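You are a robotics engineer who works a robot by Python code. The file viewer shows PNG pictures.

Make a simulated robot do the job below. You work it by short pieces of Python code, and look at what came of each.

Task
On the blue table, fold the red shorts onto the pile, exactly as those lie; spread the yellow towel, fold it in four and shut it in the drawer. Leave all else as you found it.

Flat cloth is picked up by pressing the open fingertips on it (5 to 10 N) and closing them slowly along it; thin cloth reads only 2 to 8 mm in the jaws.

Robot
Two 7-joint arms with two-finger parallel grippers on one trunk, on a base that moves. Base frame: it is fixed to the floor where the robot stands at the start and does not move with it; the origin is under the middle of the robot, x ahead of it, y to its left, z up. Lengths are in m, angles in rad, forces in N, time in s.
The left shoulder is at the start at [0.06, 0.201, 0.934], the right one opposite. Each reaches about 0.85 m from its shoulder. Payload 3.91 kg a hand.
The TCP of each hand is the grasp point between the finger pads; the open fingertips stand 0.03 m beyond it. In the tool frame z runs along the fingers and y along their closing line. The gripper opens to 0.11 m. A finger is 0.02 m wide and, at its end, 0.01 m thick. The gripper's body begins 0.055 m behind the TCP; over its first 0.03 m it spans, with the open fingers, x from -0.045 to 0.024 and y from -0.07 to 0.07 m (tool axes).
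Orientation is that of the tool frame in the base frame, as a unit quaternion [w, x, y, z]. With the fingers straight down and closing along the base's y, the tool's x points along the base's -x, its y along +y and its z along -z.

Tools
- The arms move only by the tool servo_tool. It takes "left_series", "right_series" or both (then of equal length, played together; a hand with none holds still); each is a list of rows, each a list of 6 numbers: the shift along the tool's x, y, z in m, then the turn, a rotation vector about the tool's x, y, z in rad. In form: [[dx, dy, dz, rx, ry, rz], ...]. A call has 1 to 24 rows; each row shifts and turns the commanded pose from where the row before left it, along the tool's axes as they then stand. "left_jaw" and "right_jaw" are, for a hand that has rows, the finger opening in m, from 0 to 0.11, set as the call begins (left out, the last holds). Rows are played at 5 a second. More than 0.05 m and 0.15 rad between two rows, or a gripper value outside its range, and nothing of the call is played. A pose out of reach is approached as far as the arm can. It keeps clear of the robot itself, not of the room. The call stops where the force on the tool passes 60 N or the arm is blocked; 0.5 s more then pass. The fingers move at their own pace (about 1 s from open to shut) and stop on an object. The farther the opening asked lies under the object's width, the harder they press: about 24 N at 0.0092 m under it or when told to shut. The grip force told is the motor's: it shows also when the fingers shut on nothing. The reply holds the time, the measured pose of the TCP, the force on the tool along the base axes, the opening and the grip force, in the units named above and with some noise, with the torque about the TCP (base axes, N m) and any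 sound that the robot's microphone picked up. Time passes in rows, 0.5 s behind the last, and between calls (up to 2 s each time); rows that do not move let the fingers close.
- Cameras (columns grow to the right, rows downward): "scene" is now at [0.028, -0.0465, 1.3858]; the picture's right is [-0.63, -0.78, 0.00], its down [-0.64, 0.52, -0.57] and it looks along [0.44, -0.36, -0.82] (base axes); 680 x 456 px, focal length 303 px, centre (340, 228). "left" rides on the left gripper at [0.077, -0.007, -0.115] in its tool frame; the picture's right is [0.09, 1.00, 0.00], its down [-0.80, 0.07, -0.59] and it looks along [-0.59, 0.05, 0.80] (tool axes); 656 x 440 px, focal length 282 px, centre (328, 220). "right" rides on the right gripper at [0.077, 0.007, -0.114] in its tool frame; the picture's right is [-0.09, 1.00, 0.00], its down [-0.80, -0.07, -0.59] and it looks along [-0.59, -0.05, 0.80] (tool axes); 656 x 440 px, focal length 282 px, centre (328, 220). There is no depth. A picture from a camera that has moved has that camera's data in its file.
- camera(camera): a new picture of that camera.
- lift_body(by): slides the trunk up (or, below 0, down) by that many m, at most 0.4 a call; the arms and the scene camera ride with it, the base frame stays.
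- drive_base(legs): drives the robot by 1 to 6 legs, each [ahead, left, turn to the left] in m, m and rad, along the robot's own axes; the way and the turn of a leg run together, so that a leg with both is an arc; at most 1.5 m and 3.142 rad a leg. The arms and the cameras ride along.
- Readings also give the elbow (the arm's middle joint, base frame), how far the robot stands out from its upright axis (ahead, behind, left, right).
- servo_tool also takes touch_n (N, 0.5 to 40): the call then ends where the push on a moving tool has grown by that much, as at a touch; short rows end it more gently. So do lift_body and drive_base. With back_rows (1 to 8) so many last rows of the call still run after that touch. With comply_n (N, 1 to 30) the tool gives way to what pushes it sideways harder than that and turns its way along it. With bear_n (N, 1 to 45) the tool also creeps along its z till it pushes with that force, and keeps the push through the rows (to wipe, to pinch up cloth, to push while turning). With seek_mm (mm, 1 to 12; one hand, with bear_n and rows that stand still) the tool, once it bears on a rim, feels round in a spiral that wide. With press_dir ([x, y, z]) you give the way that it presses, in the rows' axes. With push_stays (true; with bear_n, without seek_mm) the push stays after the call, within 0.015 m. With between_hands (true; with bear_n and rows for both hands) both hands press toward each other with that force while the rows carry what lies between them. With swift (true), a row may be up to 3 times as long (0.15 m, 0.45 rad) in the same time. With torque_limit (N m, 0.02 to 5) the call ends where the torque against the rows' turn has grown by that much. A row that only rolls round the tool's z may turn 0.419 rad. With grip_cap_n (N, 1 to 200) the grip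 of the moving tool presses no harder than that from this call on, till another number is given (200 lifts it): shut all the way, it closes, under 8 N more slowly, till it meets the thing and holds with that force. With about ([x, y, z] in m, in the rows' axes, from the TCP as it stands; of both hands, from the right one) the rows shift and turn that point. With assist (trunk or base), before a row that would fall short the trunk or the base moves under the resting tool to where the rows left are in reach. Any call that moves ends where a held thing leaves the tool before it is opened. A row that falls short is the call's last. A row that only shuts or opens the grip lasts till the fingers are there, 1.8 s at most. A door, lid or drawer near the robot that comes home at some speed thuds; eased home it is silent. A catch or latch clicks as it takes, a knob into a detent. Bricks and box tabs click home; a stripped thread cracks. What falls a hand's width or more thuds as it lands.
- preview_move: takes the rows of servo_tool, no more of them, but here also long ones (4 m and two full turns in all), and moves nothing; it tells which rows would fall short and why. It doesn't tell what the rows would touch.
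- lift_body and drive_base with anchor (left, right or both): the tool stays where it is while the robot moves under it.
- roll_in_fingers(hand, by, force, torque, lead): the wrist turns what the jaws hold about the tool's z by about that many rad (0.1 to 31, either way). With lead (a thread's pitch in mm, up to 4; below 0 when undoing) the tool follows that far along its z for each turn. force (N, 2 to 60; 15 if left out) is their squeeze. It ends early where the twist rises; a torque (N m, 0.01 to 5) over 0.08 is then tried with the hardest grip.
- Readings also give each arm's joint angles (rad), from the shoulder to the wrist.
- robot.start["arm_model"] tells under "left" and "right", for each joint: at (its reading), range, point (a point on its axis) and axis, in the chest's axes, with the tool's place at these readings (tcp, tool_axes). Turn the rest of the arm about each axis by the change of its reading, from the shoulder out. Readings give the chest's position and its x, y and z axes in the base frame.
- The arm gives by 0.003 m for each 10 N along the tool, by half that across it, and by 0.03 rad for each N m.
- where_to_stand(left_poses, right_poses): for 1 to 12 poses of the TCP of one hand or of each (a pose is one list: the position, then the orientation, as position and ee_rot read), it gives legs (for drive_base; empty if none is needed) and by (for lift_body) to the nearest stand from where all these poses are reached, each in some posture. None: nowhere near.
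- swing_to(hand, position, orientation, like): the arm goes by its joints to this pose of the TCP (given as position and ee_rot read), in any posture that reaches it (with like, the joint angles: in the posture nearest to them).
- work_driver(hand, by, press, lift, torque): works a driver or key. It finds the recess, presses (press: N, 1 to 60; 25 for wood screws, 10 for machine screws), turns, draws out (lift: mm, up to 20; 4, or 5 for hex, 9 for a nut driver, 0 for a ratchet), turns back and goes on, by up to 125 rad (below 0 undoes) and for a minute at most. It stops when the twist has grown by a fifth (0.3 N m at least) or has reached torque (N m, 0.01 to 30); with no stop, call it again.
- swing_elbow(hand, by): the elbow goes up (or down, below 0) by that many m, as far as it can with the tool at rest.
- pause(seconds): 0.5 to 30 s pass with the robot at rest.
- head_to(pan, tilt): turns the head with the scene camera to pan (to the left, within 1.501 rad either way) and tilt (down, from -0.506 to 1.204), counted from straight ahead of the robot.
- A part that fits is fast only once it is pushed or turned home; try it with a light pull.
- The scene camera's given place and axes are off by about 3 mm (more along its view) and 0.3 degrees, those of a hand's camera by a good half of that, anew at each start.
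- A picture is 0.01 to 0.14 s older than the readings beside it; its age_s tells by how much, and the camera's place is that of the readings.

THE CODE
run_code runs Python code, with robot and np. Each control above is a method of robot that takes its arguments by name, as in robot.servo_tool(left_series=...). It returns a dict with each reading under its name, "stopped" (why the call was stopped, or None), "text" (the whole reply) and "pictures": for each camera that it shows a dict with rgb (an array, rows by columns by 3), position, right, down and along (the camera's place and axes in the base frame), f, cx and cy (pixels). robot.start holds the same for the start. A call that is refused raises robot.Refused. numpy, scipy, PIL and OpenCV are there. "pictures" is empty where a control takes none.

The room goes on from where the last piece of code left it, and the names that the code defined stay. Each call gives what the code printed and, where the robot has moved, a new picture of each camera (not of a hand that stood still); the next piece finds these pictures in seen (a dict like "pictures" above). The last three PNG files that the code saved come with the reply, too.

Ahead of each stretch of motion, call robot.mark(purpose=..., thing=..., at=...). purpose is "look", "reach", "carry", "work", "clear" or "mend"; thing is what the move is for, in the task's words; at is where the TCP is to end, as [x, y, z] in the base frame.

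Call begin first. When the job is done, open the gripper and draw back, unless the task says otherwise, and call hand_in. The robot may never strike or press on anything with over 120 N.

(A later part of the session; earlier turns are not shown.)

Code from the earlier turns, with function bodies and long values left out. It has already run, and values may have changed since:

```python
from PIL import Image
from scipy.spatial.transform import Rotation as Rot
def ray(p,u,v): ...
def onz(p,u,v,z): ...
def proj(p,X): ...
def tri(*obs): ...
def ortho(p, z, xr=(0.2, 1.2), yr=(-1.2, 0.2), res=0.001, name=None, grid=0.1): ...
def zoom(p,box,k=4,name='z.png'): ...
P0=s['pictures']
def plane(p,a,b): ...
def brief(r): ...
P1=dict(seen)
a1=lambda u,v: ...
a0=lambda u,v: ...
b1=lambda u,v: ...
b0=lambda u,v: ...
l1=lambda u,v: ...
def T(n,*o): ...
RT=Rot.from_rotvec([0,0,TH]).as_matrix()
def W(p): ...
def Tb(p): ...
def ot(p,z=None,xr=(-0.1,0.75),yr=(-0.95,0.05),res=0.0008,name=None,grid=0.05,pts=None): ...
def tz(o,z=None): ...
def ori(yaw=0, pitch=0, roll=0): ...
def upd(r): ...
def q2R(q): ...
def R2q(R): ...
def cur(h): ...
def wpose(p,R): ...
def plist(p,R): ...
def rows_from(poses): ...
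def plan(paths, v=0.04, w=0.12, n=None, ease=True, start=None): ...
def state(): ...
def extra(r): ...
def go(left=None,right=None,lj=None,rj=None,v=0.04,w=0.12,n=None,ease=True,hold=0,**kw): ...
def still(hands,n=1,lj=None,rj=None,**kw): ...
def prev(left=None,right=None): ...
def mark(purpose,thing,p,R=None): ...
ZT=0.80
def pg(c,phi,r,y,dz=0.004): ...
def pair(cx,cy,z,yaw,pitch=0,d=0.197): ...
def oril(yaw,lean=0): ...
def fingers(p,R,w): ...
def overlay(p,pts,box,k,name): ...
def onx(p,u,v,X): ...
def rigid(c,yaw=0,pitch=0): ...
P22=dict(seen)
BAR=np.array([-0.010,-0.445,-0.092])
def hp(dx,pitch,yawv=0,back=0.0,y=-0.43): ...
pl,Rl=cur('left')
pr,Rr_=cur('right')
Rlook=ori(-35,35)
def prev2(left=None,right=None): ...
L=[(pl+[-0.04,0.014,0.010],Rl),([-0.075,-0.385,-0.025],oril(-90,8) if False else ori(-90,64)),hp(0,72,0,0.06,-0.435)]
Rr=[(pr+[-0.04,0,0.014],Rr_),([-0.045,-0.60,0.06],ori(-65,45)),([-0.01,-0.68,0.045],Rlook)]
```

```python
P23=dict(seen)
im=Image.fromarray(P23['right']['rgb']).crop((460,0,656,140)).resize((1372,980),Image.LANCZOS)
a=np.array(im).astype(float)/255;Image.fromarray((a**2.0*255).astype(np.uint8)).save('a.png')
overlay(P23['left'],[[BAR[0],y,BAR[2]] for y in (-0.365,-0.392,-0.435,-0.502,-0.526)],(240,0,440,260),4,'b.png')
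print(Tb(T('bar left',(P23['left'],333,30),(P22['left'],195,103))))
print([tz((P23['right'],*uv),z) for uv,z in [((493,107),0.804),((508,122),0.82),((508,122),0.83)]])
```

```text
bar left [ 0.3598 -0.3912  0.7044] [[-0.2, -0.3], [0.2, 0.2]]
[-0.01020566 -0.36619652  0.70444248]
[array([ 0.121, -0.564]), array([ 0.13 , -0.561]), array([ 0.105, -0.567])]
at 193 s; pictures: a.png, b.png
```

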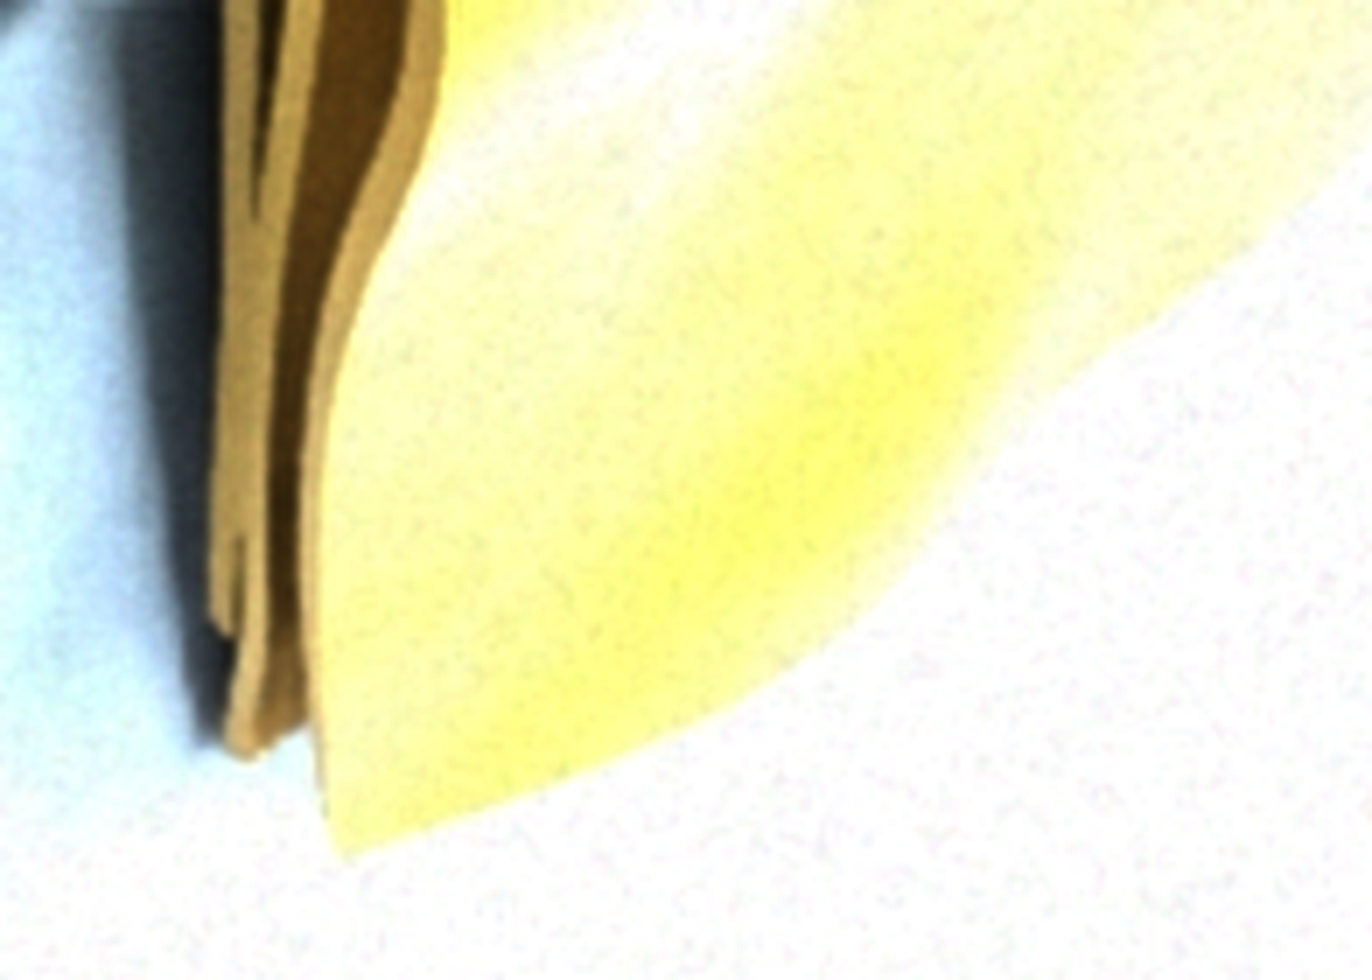

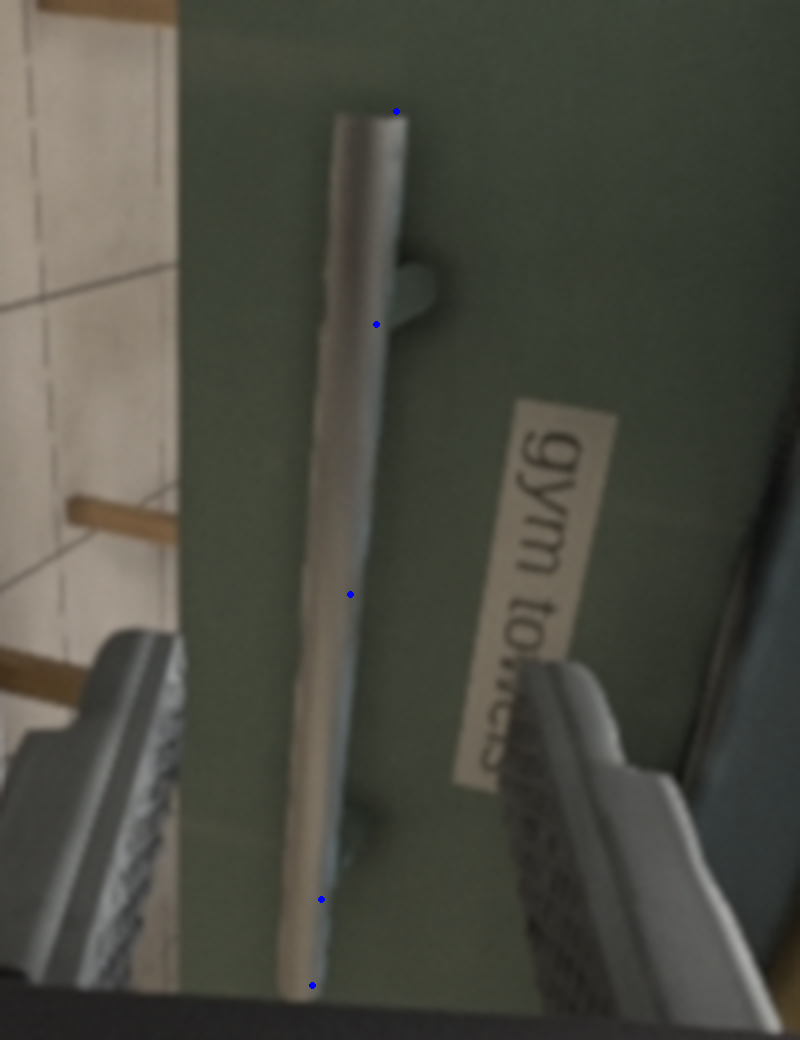

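```python
BAR=np.array([-0.010,-0.445,-0.0955])
Rk=oril(52,56)
L=[hp(0,72,0,0.03,-0.44),hp(0,72,0,0.0,-0.44)]
Rr=[([-0.005,-0.66,0.045],oril(10,46)),([0.0,-0.64,0.03],Rk)]
prev(left=L,right=Rr)
mark("look","yellow towel",*Rr[-1])
r=go(left=L,right=Rr,rj=0.10,v=0.02,w=0.12)
```

```text
every row is in reach
  > left joints allow a turn about the tool's z of: [1.222, -5.585]
  > right joints allow a turn about the tool's z of: [2.618, -4.014]
left tip [ 0.0052 -0.4401 -0.101 ] z [ 0.95  0.   -0.31] x [-0.  1.  0.] F [-0.3  0.8  0.3] w 0.0447 g 0.1 q [0.21, 1.93, 0.44, 1.49, -0.11, -1.51, -2.4]
right tip [-1.000e-04 -6.399e-01  2.980e-02] z [ 0.51  0.65 -0.56] x [-0.35 -0.44 -0.83] F [-1.   0.5 -1.6] w 0.1004 g 0.0 q [-0.3, 1.64, -1.35, 1.73, -0.86, -1.77, 0.68]
base [-0.542 -0.434] hd 0.1 chest z 1.1135 t 196.6 stopped None
at 197 s; pictures: scene, right, left
```

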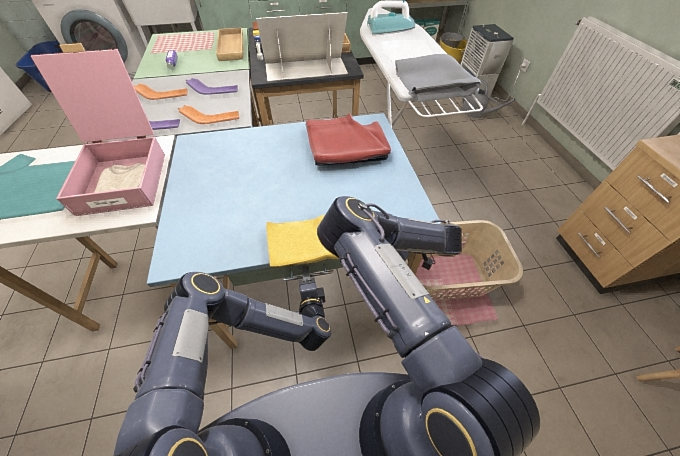

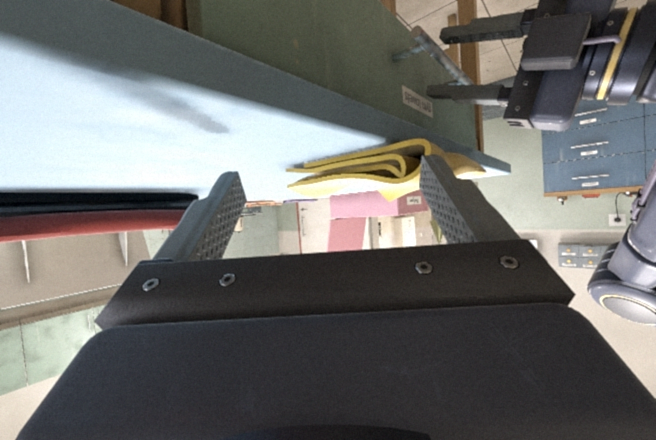

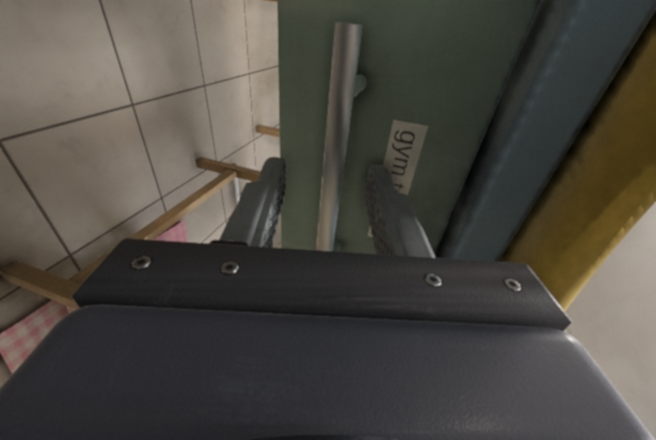

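```python
P24=dict(seen)
Image.fromarray(P24['right']['rgb']).crop((275,120,455,220)).rotate(180).resize((1440,800),Image.LANCZOS).save('a.png')
Image.fromarray(P24['right']['rgb']).crop((360,0,656,200)).rotate(180).resize((1184,800),Image.LANCZOS).save('b.png')
```

```text
at 197 s; pictures: a.png, b.png
```

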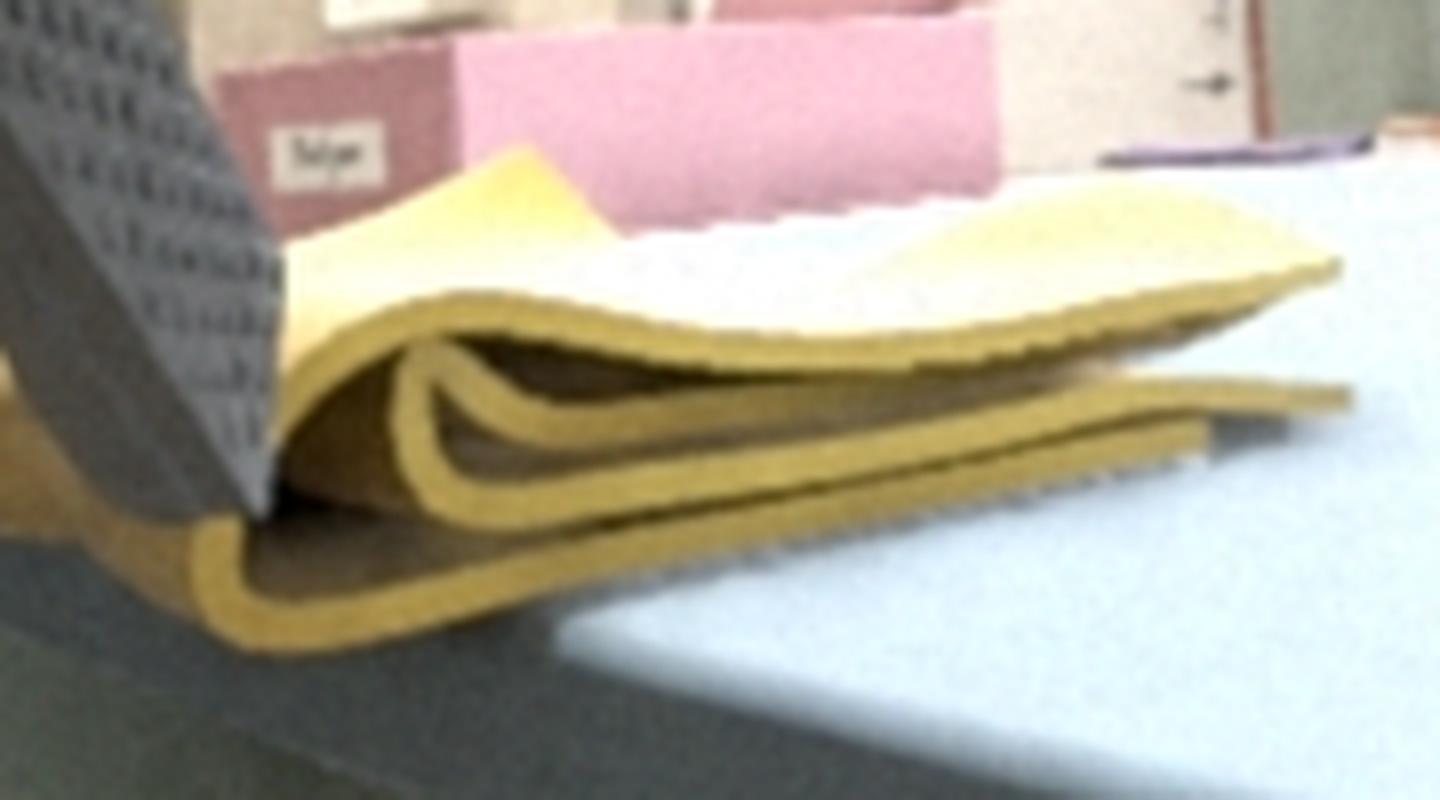

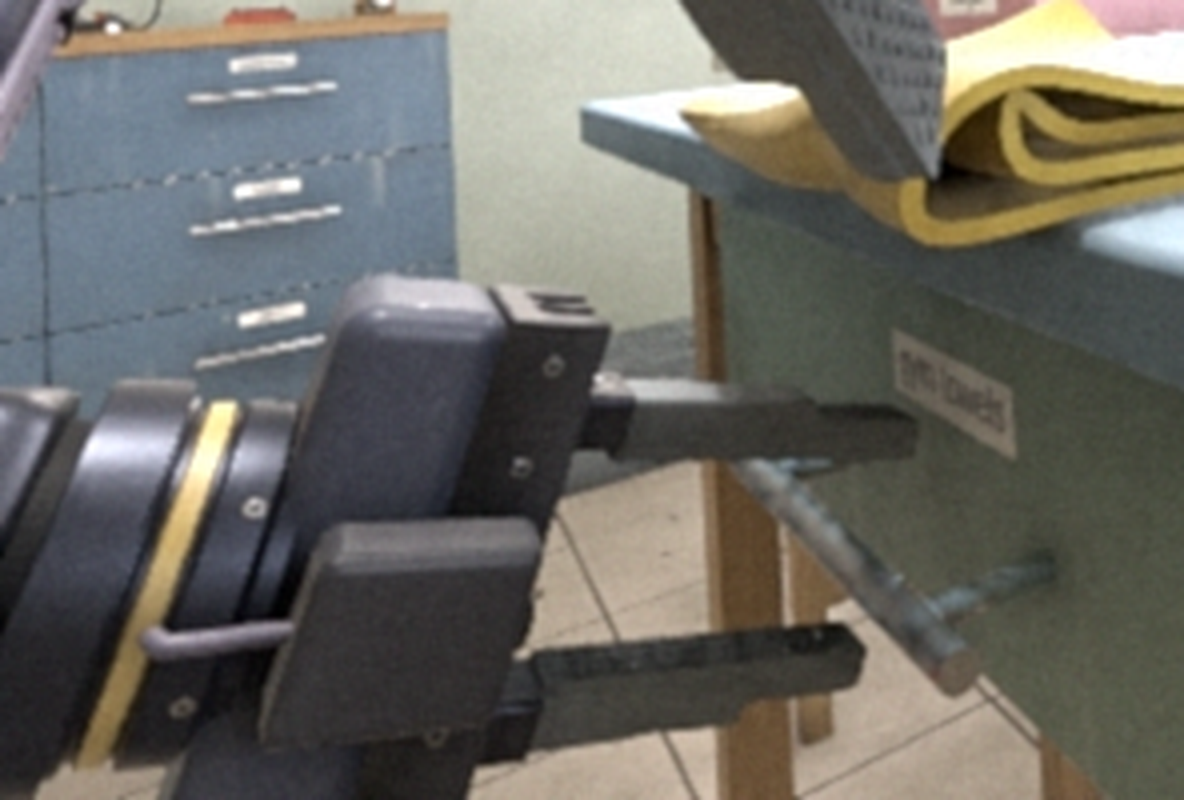

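```python
mark("work","drawer",*hp(-0.255,30,0,0,-0.44))
r=still(['left'],n=1,lj=0.0,grip_cap_n=18)
pull=[hp(-d,p,0,0,-0.44) for d,p in [(0.03,70),(0.06,65),(0.09,57),(0.12,48),(0.15,38),(0.17,31)]]
prev(left=pull)
r=go(left=pull[:2],v=0.015,w=0.08)
```

```text
> left joints allow a turn about the tool's z of: [1.222, -5.585]
left tip [ 0.0062 -0.4405 -0.0987] z [ 0.95 -0.   -0.3 ] x [ 0.  1. -0.] F [-1.   0.5  4.9] w 0.0099 g 15.3 q [0.21, 1.93, 0.44, 1.49, -0.12, -1.51, -2.4]
right tip [-3.000e-04 -6.401e-01  2.970e-02] z [ 0.51  0.65 -0.56] x [-0.35 -0.44 -0.83] F [-0.8  0.4 -1.6] w 0.1004 g 0.0 q [-0.3, 1.64, -1.35, 1.73, -0.86, -1.77, 0.68]
base [-0.542 -0.434] hd 0.1 chest z 1.1136 t 198.5 stopped None
every row is in reach
  > left joints allow a turn about the tool's z of: [1.222, -5.585]
left tip [-0.0544 -0.4406 -0.1004] z [ 0.91 -0.   -0.41] x [ 0.  1. -0.] F [ 1.8 -1.   8.4] w 0.0099 g 15.3 q [0.18, 1.91, 0.41, 1.68, 0.0, -1.61, -2.37]
right tip [-3.000e-04 -6.402e-01  2.990e-02] z [ 0.51  0.65 -0.56] x [-0.35 -0.44 -0.83] F [-1.   0.4 -1.7] w 0.1004 g 0.1 q [-0.3, 1.64, -1.35, 1.73, -0.86, -1.76, 0.68]
base [-0.542 -0.434] hd 0.1 chest z 1.1144 t 200.1 stopped None
at 200 s; pictures: scene, left
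```

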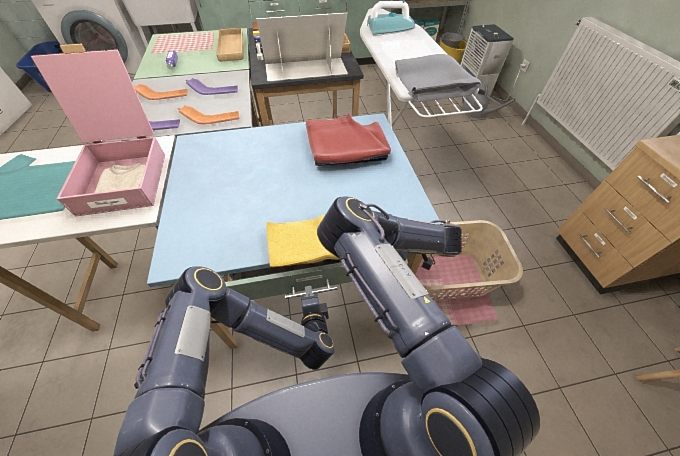

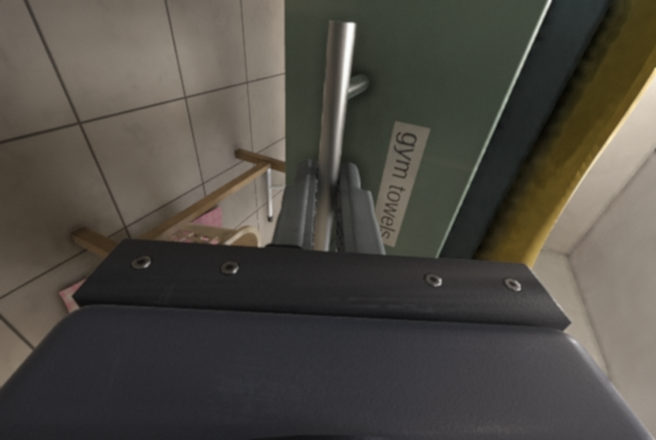

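```python
BAR[2]=-0.0915
pull=[hp(-d,p,0,0,-0.44) for d,p in [(0.09,57),(0.12,48),(0.15,38),(0.17,31)]]
r=go(left=pull,v=0.016,w=0.08)
r=upd(robot.drive_base(legs=[[-0.085,0,0]],touch_n=14));extra(r);state()
```

```text
> left joints allow a turn about the tool's z of: [1.571, -5.934]
left tip [-0.173  -0.4407 -0.1058] z [ 0.51 -0.   -0.86] x [ 0.  1. -0.] F [ 2.7 -0.9  4.4] w 0.0099 g 15.0 q [0.18, 1.76, 0.57, 1.98, 0.58, -1.42, -2.48]
right tip [-3.000e-04 -6.404e-01  3.000e-02] z [ 0.51  0.65 -0.56] x [-0.35 -0.44 -0.83] F [-1.   0.3 -1.6] w 0.1004 g 0.0 q [-0.3, 1.64, -1.35, 1.73, -0.86, -1.77, 0.68]
base [-0.542 -0.434] hd 0.1 chest z 1.1144 t 202.5 stopped None
left tip [-0.2585 -0.4409 -0.1058] z [ 0.51 -0.   -0.86] x [ 0.  1. -0.] F [ 1.  -2.8  4.6] w 0.0099 g 14.7 q [0.18, 1.76, 0.57, 1.98, 0.58, -1.42, -2.48]
right tip [-0.0851 -0.6399  0.0301] z [ 0.51  0.65 -0.56] x [-0.35 -0.44 -0.83] F [-0.8  0.4 -1.3] w 0.1004 g 0.0 q [-0.3, 1.64, -1.35, 1.73, -0.86, -1.76, 0.68]
base [-0.625 -0.435] hd 0.2 chest z 1.1143 t 204.7 stopped None
at 205 s; pictures: scene, right, left
```

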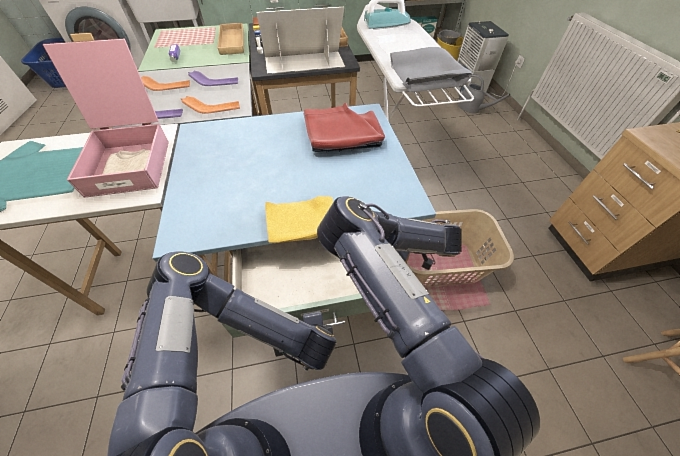

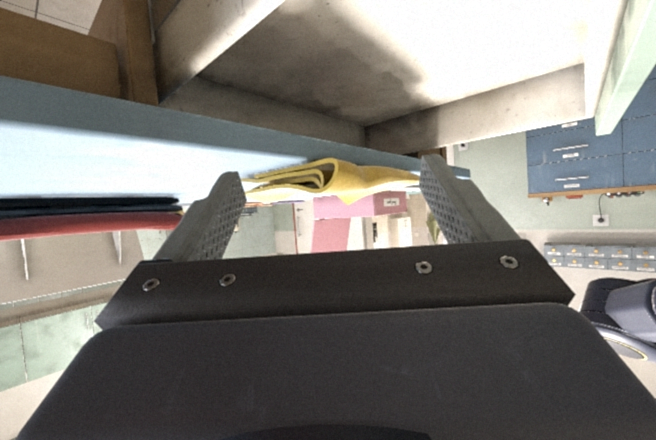

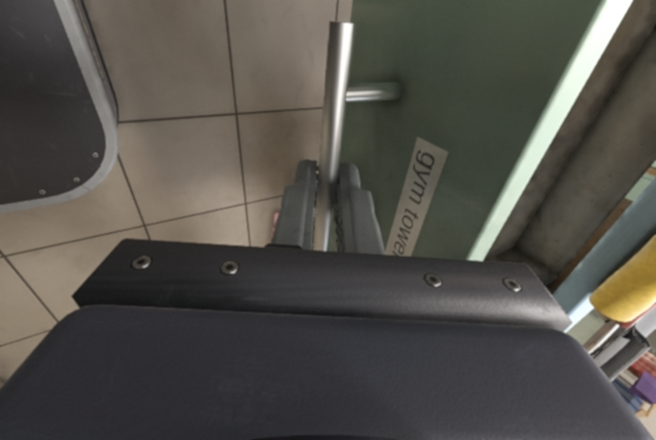

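```python
P25=dict(seen)
zoom(P25['scene'],(200,180,400,370),6,'a.png')
Image.fromarray(P25['right']['rgb']).crop((130,0,656,230)).rotate(180).resize((1315,575),Image.LANCZOS).save('b.png')
print('inner back-left floor corner',Tb(T('f',(P25['right'],367,126),(P25['left'],517,246))) )
print('outer fold right',Tb(T('o',(P25['right'],336,160),(P24['right'],431,143))),'inner',Tb(T('i',(P25['right'],324,178),(P24['right'],405,168))))
def ony(p,u,v,Y):
    o,d=ray(p,u,v);o=Tb(o);d=RT.T@d;q=o+d*(Y-o[1])/d[1];q[2]-=ZT;return np.round(q,3)
print([onx(P25['right'],u,v,-0.216) for u,v in [(584,63),(586,115),(597,135)]])
print([tz((P25['scene'],*uv),0.808) for uv in [(266,202),(268,242),(318,237)]])
```

```text
f [ 0.3458 -0.5603  0.7548] [[3.0, -21.0], [22.1, 8.1]]
inner back-left floor corner [-0.0507847  -0.53093067  0.75481349]
o [ 0.3688 -0.5914  0.8068] [[0.2, 1.2], [-0.2, -1.6]]
i [ 0.3923 -0.5765  0.8194] [[0.2, 1.3], [-0.2, -1.7]]
outer fold right [-0.03298452 -0.56529199  0.80676285] inner [-0.00749839 -0.55427592  0.81940847]
[array([-0.216,  0.02 , -0.203]), array([-0.216,  0.016, -0.099]), array([-0.216, -0.276, -0.017])]
[array([ 0.169, -0.339]), array([-0.003, -0.336]), array([-0.014, -0.491])]
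at 205 s; pictures: a.png, b.png
```

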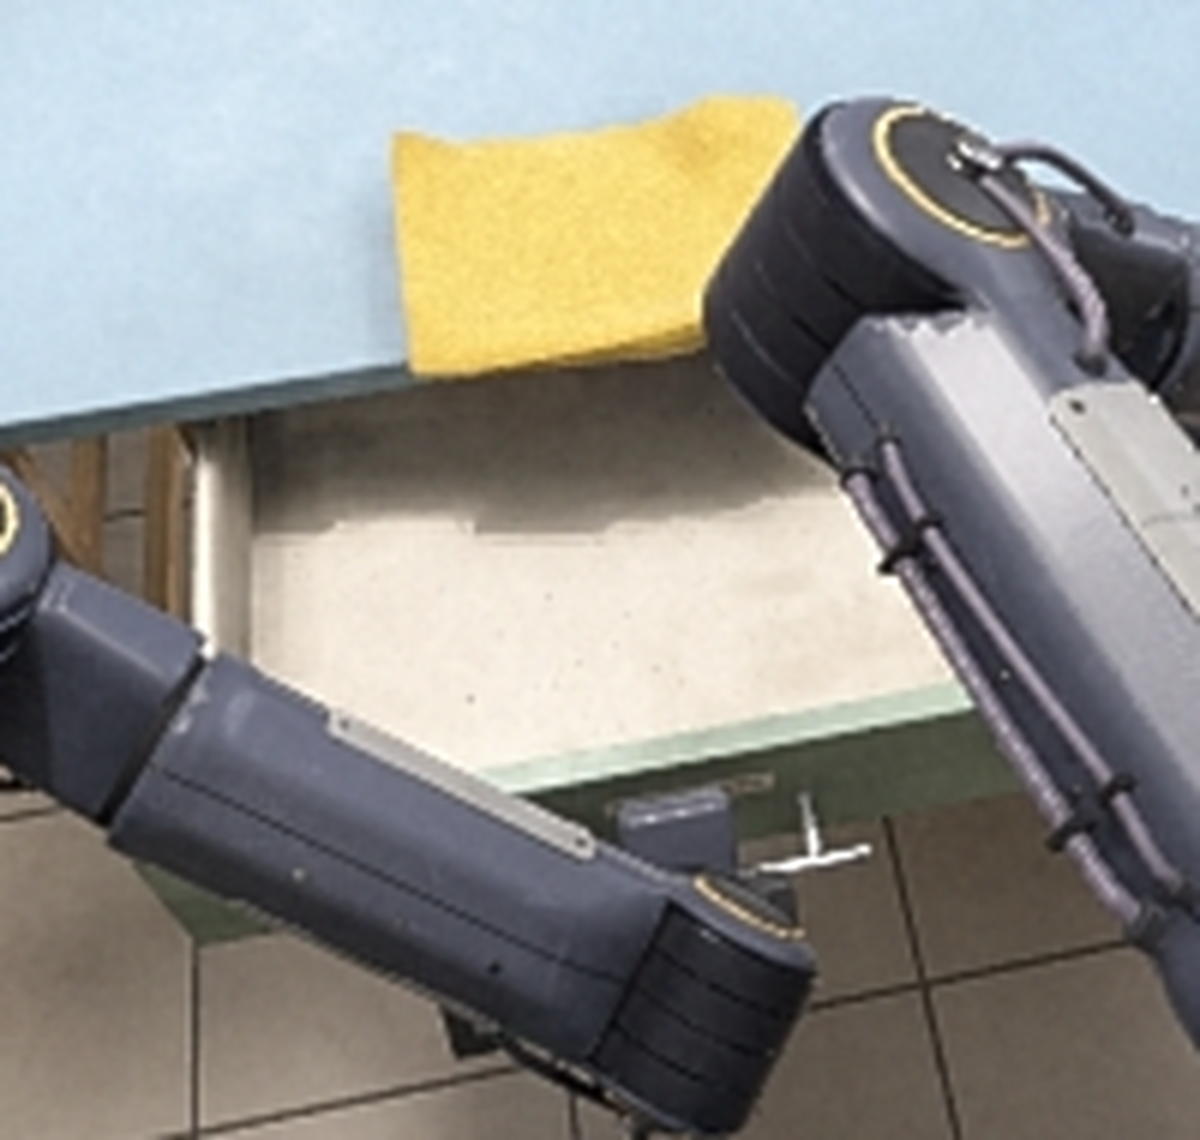

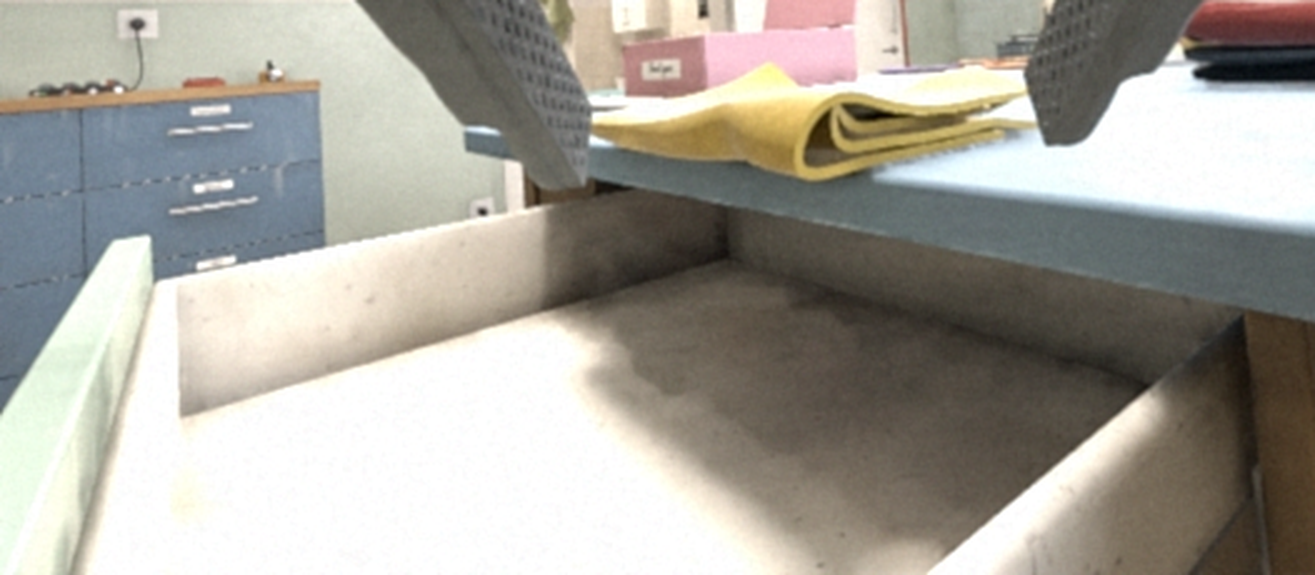

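```python
S=P25['scene']
for Y in (-0.235,-0.245,-0.255,-0.265):
    print(Y,'floor front',ony(P25['right'],584,63,Y),'floor back',ony(P25['right'],367,126,Y),'wall top',ony(P25['right'],586,115,Y),'| scene floor edge',ony(S,200+250/6,180+560/6,Y),'wall top inner',ony(S,200+213/6,180+560/6,Y))
print('panel top',[onx(S,200+u/6,180+v/6,X) for u,v,X in [(800,735,-0.234),(800,712,-0.216)]],'panel bottom',onx(S,200+195/6,180+945/6,-0.234))
print('panel top (left cam)',onx(P25['left'],520,150,-0.234),onx(P25['left'],540,150,-0.216))
```

```text
-0.235 floor front [-0.208 -0.235 -0.121] floor back [ 0.138 -0.235 -0.122] wall top [-0.208 -0.235 -0.052] | scene floor edge [-0.045 -0.235 -0.078] wall top inner [-0.086 -0.235 -0.007]
-0.245 floor front [-0.208 -0.245 -0.118] floor back [ 0.132 -0.245 -0.119] wall top [-0.208 -0.245 -0.05 ] | scene floor edge [-0.07  -0.245 -0.038] wall top inner [-0.109 -0.245  0.029]
-0.255 floor front [-0.207 -0.255 -0.115] floor back [ 0.126 -0.255 -0.116] wall top [-0.207 -0.255 -0.048] | scene floor edge [-0.095 -0.255  0.002] wall top inner [-0.132 -0.255  0.066]
-0.265 floor front [-0.207 -0.265 -0.112] floor back [ 0.12  -0.265 -0.112] wall top [-0.207 -0.265 -0.046] | scene floor edge [-0.12  -0.265  0.042] wall top inner [-0.156 -0.265  0.103]
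panel top [array([-0.234, -0.499, -0.002]), array([-0.216, -0.502, -0.017])] panel bottom [-0.234 -0.201 -0.11 ]
panel top (left cam) [-0.234 -0.395 -0.029] [-0.216 -0.398 -0.03 ]
at 205 s; pictures: none, as the robot has not moved
```

```python
pull=[hp(-0.275,25,0,0,-0.441),hp(-0.295,19,0,0,-0.441)]
prev(left=pull)
mark("work","drawer",*pull[-1])
r=go(left=pull,v=0.008,w=0.05,touch_n=10)
```

```text
every row is in reach
  > left joints allow a turn about the tool's z of: [1.92, -5.934]
left tip [-0.2989 -0.4409 -0.1062] z [ 0.33  0.   -0.94] x [-0.  1.  0.] F [2.6 0.7 1.7] w 0.0099 g 15.0 q [0.2, 1.75, 0.63, 2.02, 0.76, -1.36, -2.56]
right tip [-0.0846 -0.6397  0.03  ] z [ 0.51  0.65 -0.56] x [-0.35 -0.44 -0.83] F [-0.7  0.4 -1.6] w 0.1004 g 0.0 q [-0.3, 1.64, -1.35, 1.73, -0.86, -1.77, 0.68]
base [-0.625 -0.435] hd 0.2 chest z 1.1152 t 206.7 stopped None
at 207 s; pictures: scene, left
```

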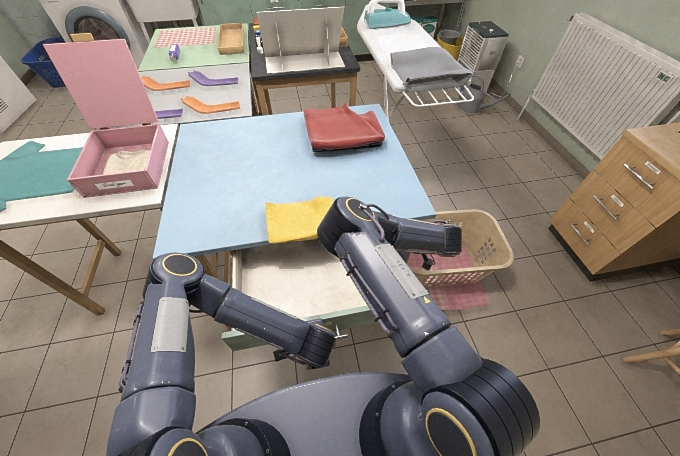

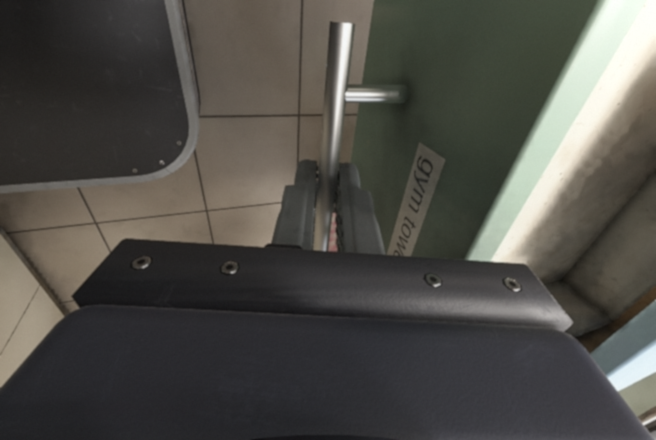

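```python
mark("clear","drawer",[-0.305,-0.43,0.0])
r=still(['left'],n=1,lj=0.02,grip_cap_n=200)
p0,Rq=cur('left')
pr,Rr_=cur('right')
L1=[(p0-0.026*Rq[:,2],Rq),([-0.306,-0.43,0.0],ori(-90,16)),([-0.22,-0.395,0.05],ori(-90,26))]
R1=[(pr+[-0.002,0.003,0.004],Rr_),([-0.10,-0.615,0.045],oril(62,44)@np.eye(3)),([-0.10,-0.58,0.045],Rot.from_rotvec([0,-np.radians(45),0]).as_matrix()@oril(85,20))]
L2=[([-0.075,-0.36,0.019],ori(-90,60))];R2=[([-0.075,-0.53,0.019],ori(90,60))]
prev2(left=L1+L2,right=R1+R2)
```

```text
> left joints allow a turn about the tool's z of: [2.094, -5.934]
left tip [-0.2995 -0.4408 -0.1068] z [ 0.32  0.   -0.95] x [-0.  1.  0.] F [ 0.1  0.6 -0.1] w 0.0199 g 0.1 q [0.2, 1.75, 0.63, 2.02, 0.78, -1.35, -2.56]
right tip [-0.0846 -0.6397  0.03  ] z [ 0.51  0.65 -0.56] x [-0.35 -0.44 -0.83] F [-1.   0.3 -1.5] w 0.1004 g 0.1 q [-0.3, 1.64, -1.35, 1.73, -0.86, -1.76, 0.68]
base [-0.625 -0.435] hd 0.2 chest z 1.1152 t 207.5 stopped None
every row is in reach
at 207 s; pictures: scene, left
```

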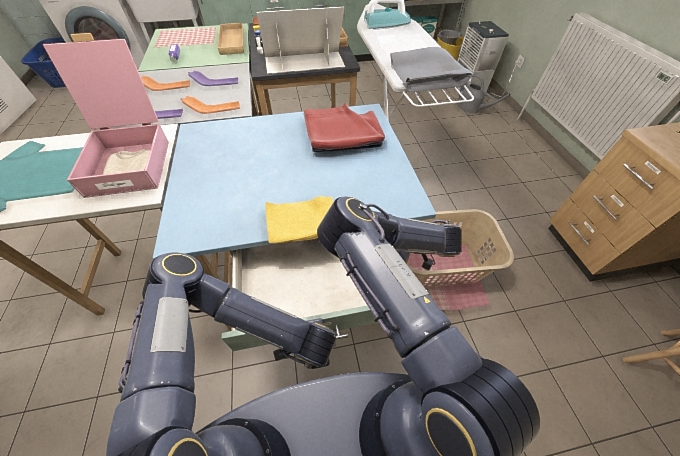

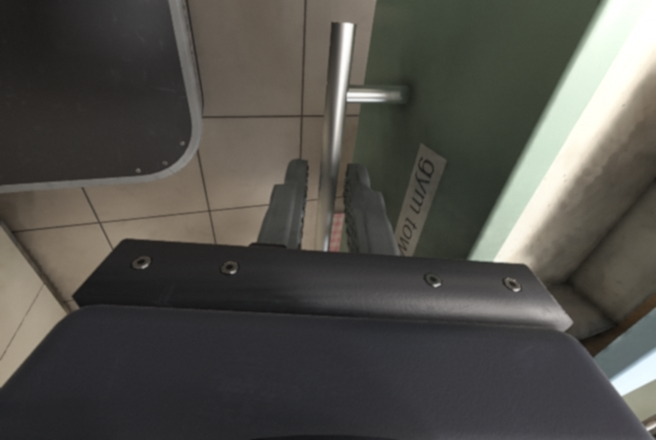

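```python
r=go(left=L1[:2],v=0.028,w=0.1)
mark("reach","yellow towel",[0.003,-0.53,0.017],ori(90,60))
r=go(left=L1[2:]+L2,right=R1[2:]+R2,lj=0.08,rj=0.08,v=0.028,w=0.11)
```

```text
> left joints allow a turn about the tool's z of: [3.84, -0.873]
left tip [-3.068e-01 -4.291e-01 -3.000e-04] z [ 0.28 -0.   -0.96] x [ 0.  1. -0.] F [-0.1  0.8  0. ] w 0.0199 g 0.1 q [0.21, 1.54, 0.88, 2.22, 1.06, -1.46, -2.62]
right tip [-0.0845 -0.6397  0.0298] z [ 0.51  0.65 -0.56] x [-0.35 -0.44 -0.83] F [-0.7  0.3 -1.6] w 0.1004 g 0.0 q [-0.29, 1.65, -1.34, 1.72, -0.85, -1.76, 0.67]
base [-0.625 -0.435] hd 0.2 chest z 1.1182 t 209.2 stopped None
  > left joints allow a turn about the tool's z of: [0.873, -6.283]
  > right joints allow a turn about the tool's z of: [6.283, -0.349]
left tip [-0.0744 -0.3603  0.0195] z [ 0.87  0.   -0.5 ] x [-0.  1.  0.] F [-0.5  0.7  0. ] w 0.0798 g 0.1 q [0.34, 1.44, 0.57, 1.96, 0.21, -1.36, -2.56]
right tip [-0.0747 -0.5292  0.0195] z [ 0.87  0.   -0.5 ] x [ 0. -1. -0.] F [-0.9  1.8 -0.6] w 0.0804 g 0.0 q [-1.09, 1.84, -1.0, 2.0, 0.18, -0.8, -0.46]
base [-0.625 -0.435] hd 0.2 chest z 1.1163 t 213.6 stopped None
at 214 s; pictures: scene, right, left
```

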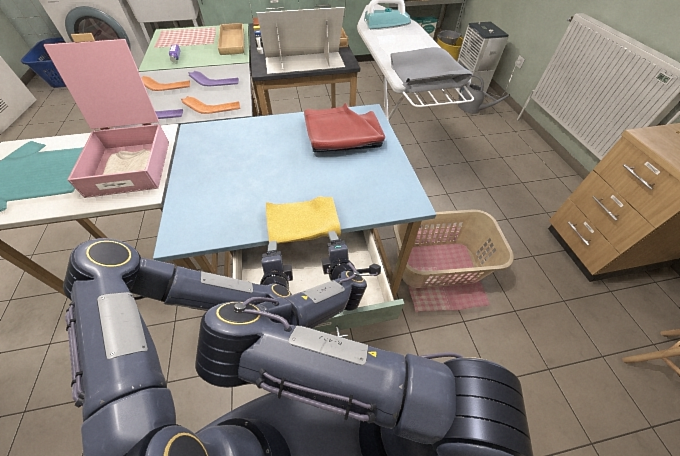

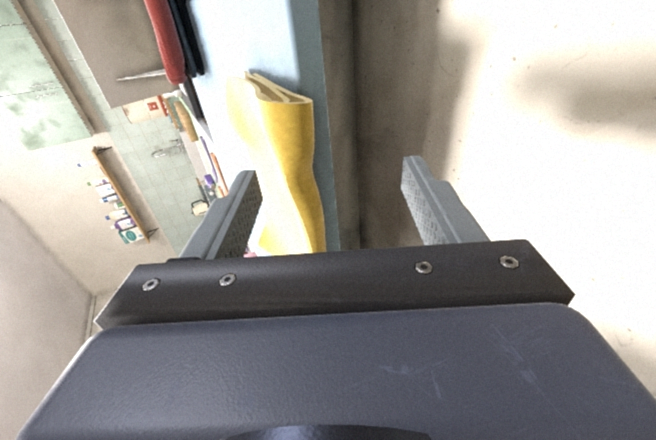

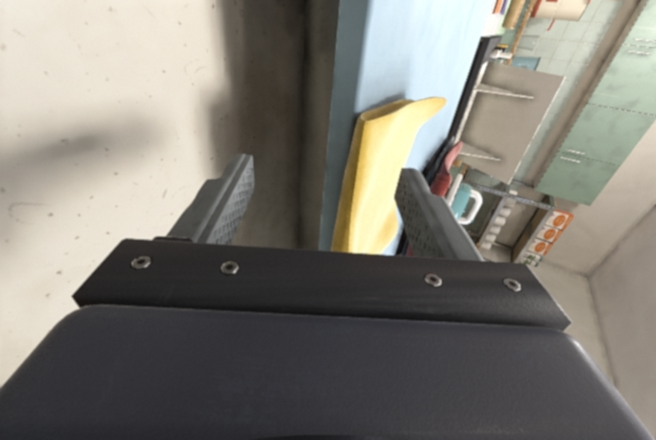

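```python
P26=dict(seen)
print('table edge L',[tz((P26['left'],*uv),0.801) for uv in [(368,5),(357,100)]],'R',[tz((P26['right'],*uv),0.801) for uv in [(290,5),(301,90)]])
print('left fold',Tb(T('lf',(P26['left'],364,121),(P22['left'],316,156))))
print('left fold low',Tb(T('lf',(P26['left'],357,119),(P22['left'],315,141))))
print('right fold',Tb(T('rf',(P26['right'],313,101),(P25['right'],336,160))))
zoom(P26['left'],(300,60,480,260),5,'a.png');zoom(P26['right'],(200,40,380,260),5,'b.png')
```

```text
table edge L [array([-0.01 , -0.278]), array([-0.007, -0.332])] R [array([-0.011, -0.611]), array([-0.01 , -0.564])]
lf [ 0.3503 -0.368   0.8122] [[-0.1, -0.1], [0.1, 0.1]]
left fold [-0.01595936 -0.3417405   0.81215518]
lf [ 0.3624 -0.3697  0.8022] [[0.3, 0.2], [-0.5, -0.3]]
left fold low [-0.00425634 -0.34534955  0.80219593]
rf [ 0.3708 -0.5869  0.8038] [[-1.8, -0.2], [0.5, -1.2]]
right fold [-0.03031714 -0.56117734  0.80378627]
at 214 s; pictures: a.png, b.png
```

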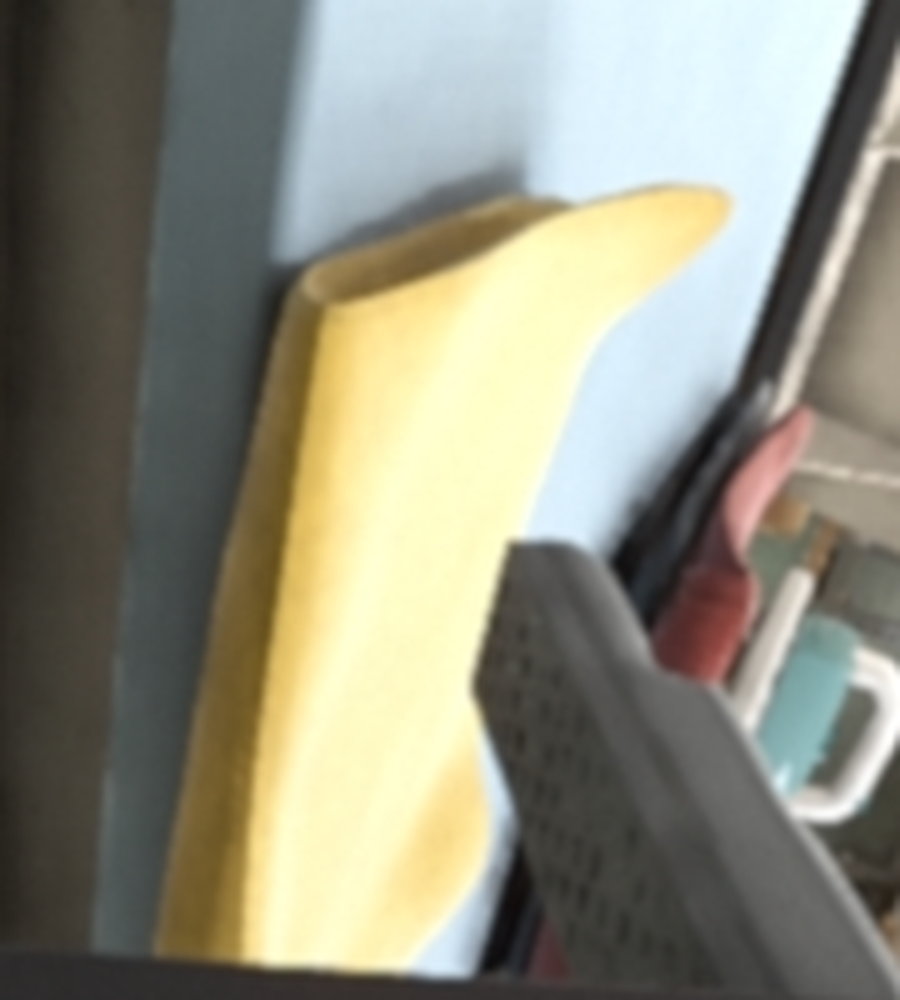

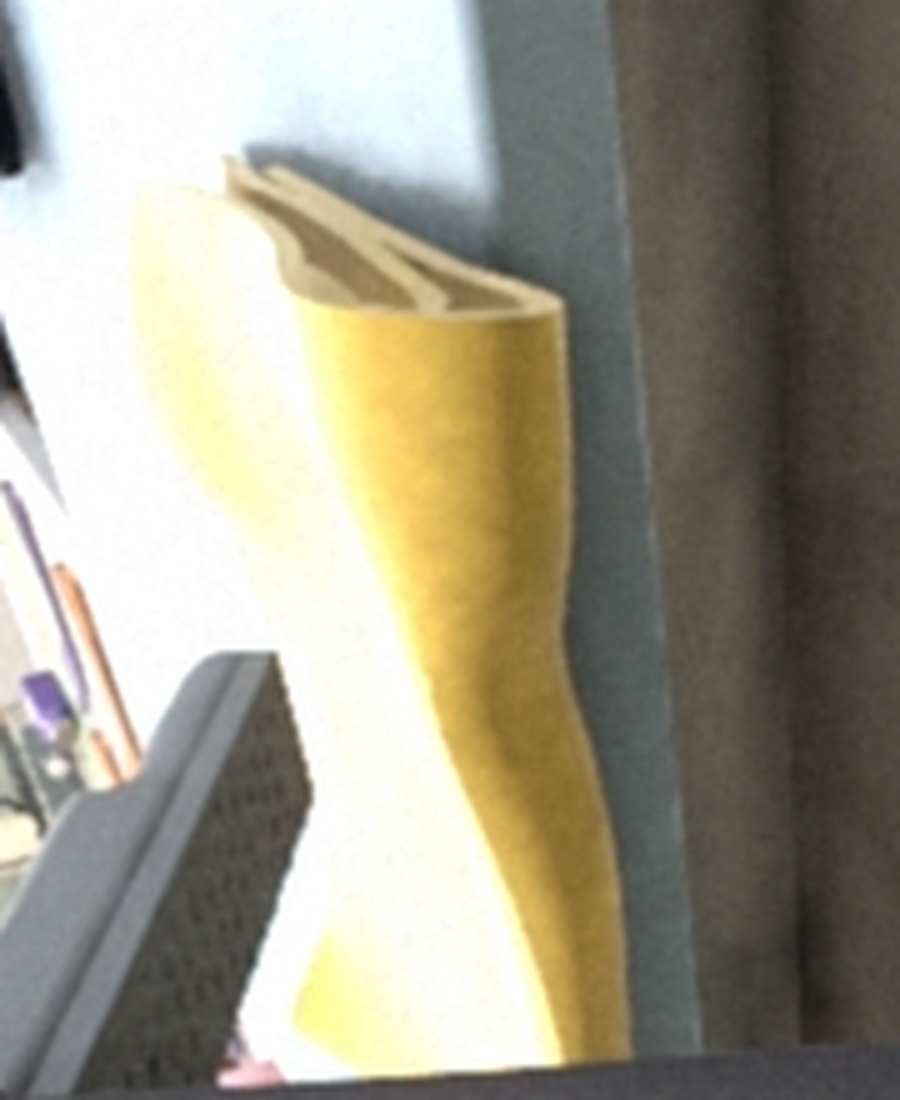

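```python
L=[([-0.035,-0.364,0.016],ori(-90,55)),([0.006,-0.365,0.015],ori(-90,52))]
Rr=[([-0.035,-0.527,0.016],ori(90,55)),([0.006,-0.526,0.015],ori(90,52))]
r=go(left=L,right=Rr,v=0.018,w=0.08)
mark("carry","yellow towel",[-0.145,-0.526,-0.1],ori(90,20))
r=still(['left','right'],n=1,lj=0.0,rj=0.0,grip_cap_n=200)
```

```text
> left joints allow a turn about the tool's z of: [1.047, -6.283]
  > right joints allow a turn about the tool's z of: [6.283, -3.316]
left tip [ 0.006  -0.3661  0.015 ] z [ 0.79 -0.   -0.62] x [-0.  1. -0.] F [-0.4  0.8  0.1] w 0.0798 g 0.0 q [0.21, 1.34, 0.52, 1.66, 0.52, -0.97, -2.66]
right tip [ 0.006  -0.5267  0.015 ] z [ 0.79 -0.   -0.61] x [-0. -1.  0.] F [-1.   1.8 -0.3] w 0.0804 g 0.0 q [-0.87, 1.66, -1.04, 1.71, -0.16, -0.55, -0.44]
base [-0.625 -0.435] hd 0.2 chest z 1.1151 t 215.5 stopped None
  > left joints allow a turn about the tool's z of: [1.047, -6.283]
  > right joints allow a turn about the tool's z of: [6.283, -3.316]
left tip [ 0.0053 -0.3662  0.0149] z [ 0.78 -0.   -0.62] x [ 0.  1. -0.] F [0.1 0.9 1.3] w 0.0099 g 23.8 q [0.21, 1.34, 0.52, 1.67, 0.52, -0.96, -2.65]
right tip [ 0.0061 -0.5264  0.0155] z [ 0.79 -0.   -0.61] x [ 0. -1.  0.] F [-0.6  2.   0. ] w 0.0103 g 24.1 q [-0.87, 1.65, -1.03, 1.7, -0.17, -0.55, -0.44]
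base [-0.625 -0.435] hd 0.2 chest z 1.1151 t 217.2 stopped None
at 217 s; pictures: scene, right, left
```

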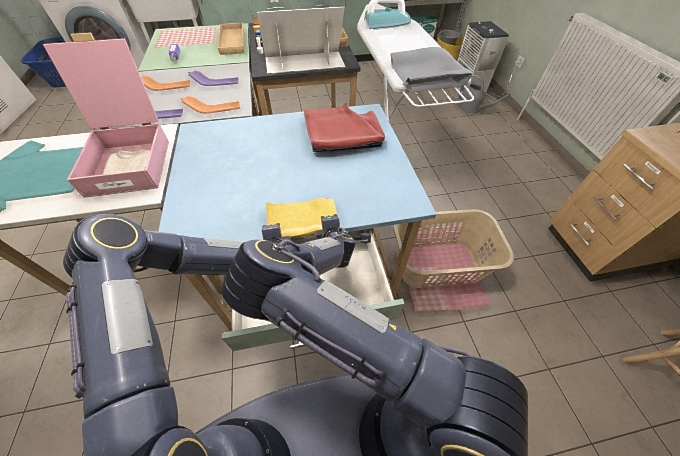

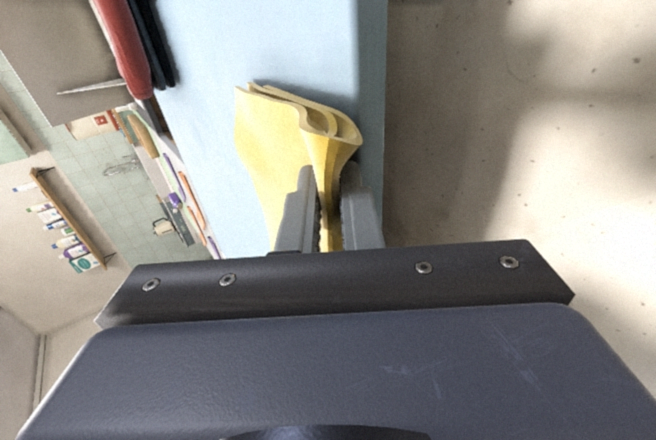

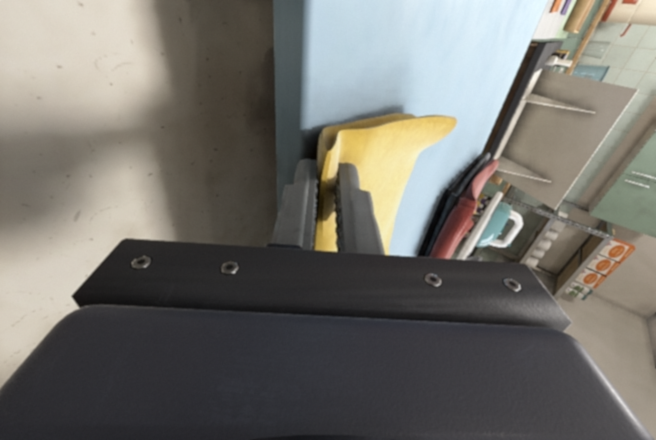

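```python
def duo(x,z,pitch,yc=-0.446,d=0.163): return ([x,yc+d/2,z],ori(-90,pitch)),([x,yc-d/2,z],ori(90,pitch))
Wp=[duo(0.0,0.06,44,d=0.161),duo(-0.025,0.135,30),duo(-0.052,0.125,26),duo(-0.048,0.06,28),duo(-0.030,0.025,32)]
L=[w[0] for w in Wp];Rr=[w[1] for w in Wp]
prev(left=L,right=Rr)
r=go(left=L,right=Rr,v=0.018,w=0.08)
```

```text
every row is in reach
  > left joints allow a turn about the tool's z of: [2.618, -6.283]
  > right joints allow a turn about the tool's z of: [6.283, -1.047]
left tip [-0.0306 -0.3639  0.0242] z [ 0.53  0.   -0.85] x [0. 1. 0.] F [-0.4 -1.1 -0.2] w 0.0092 g 23.9 q [-0.6, 1.17, -0.5, 1.65, 1.18, -0.07, -2.39]
right tip [-0.0298 -0.527   0.0248] z [ 0.52 -0.   -0.85] x [-0. -1.  0.] F [-0.6  3.  -0.6] w 0.0099 g 23.9 q [-0.62, 1.19, -0.63, 1.68, -0.77, -0.07, -0.41]
base [-0.625 -0.435] hd 0.2 chest z 1.114 t 222.4 stopped None
at 223 s; pictures: scene, right, left
```

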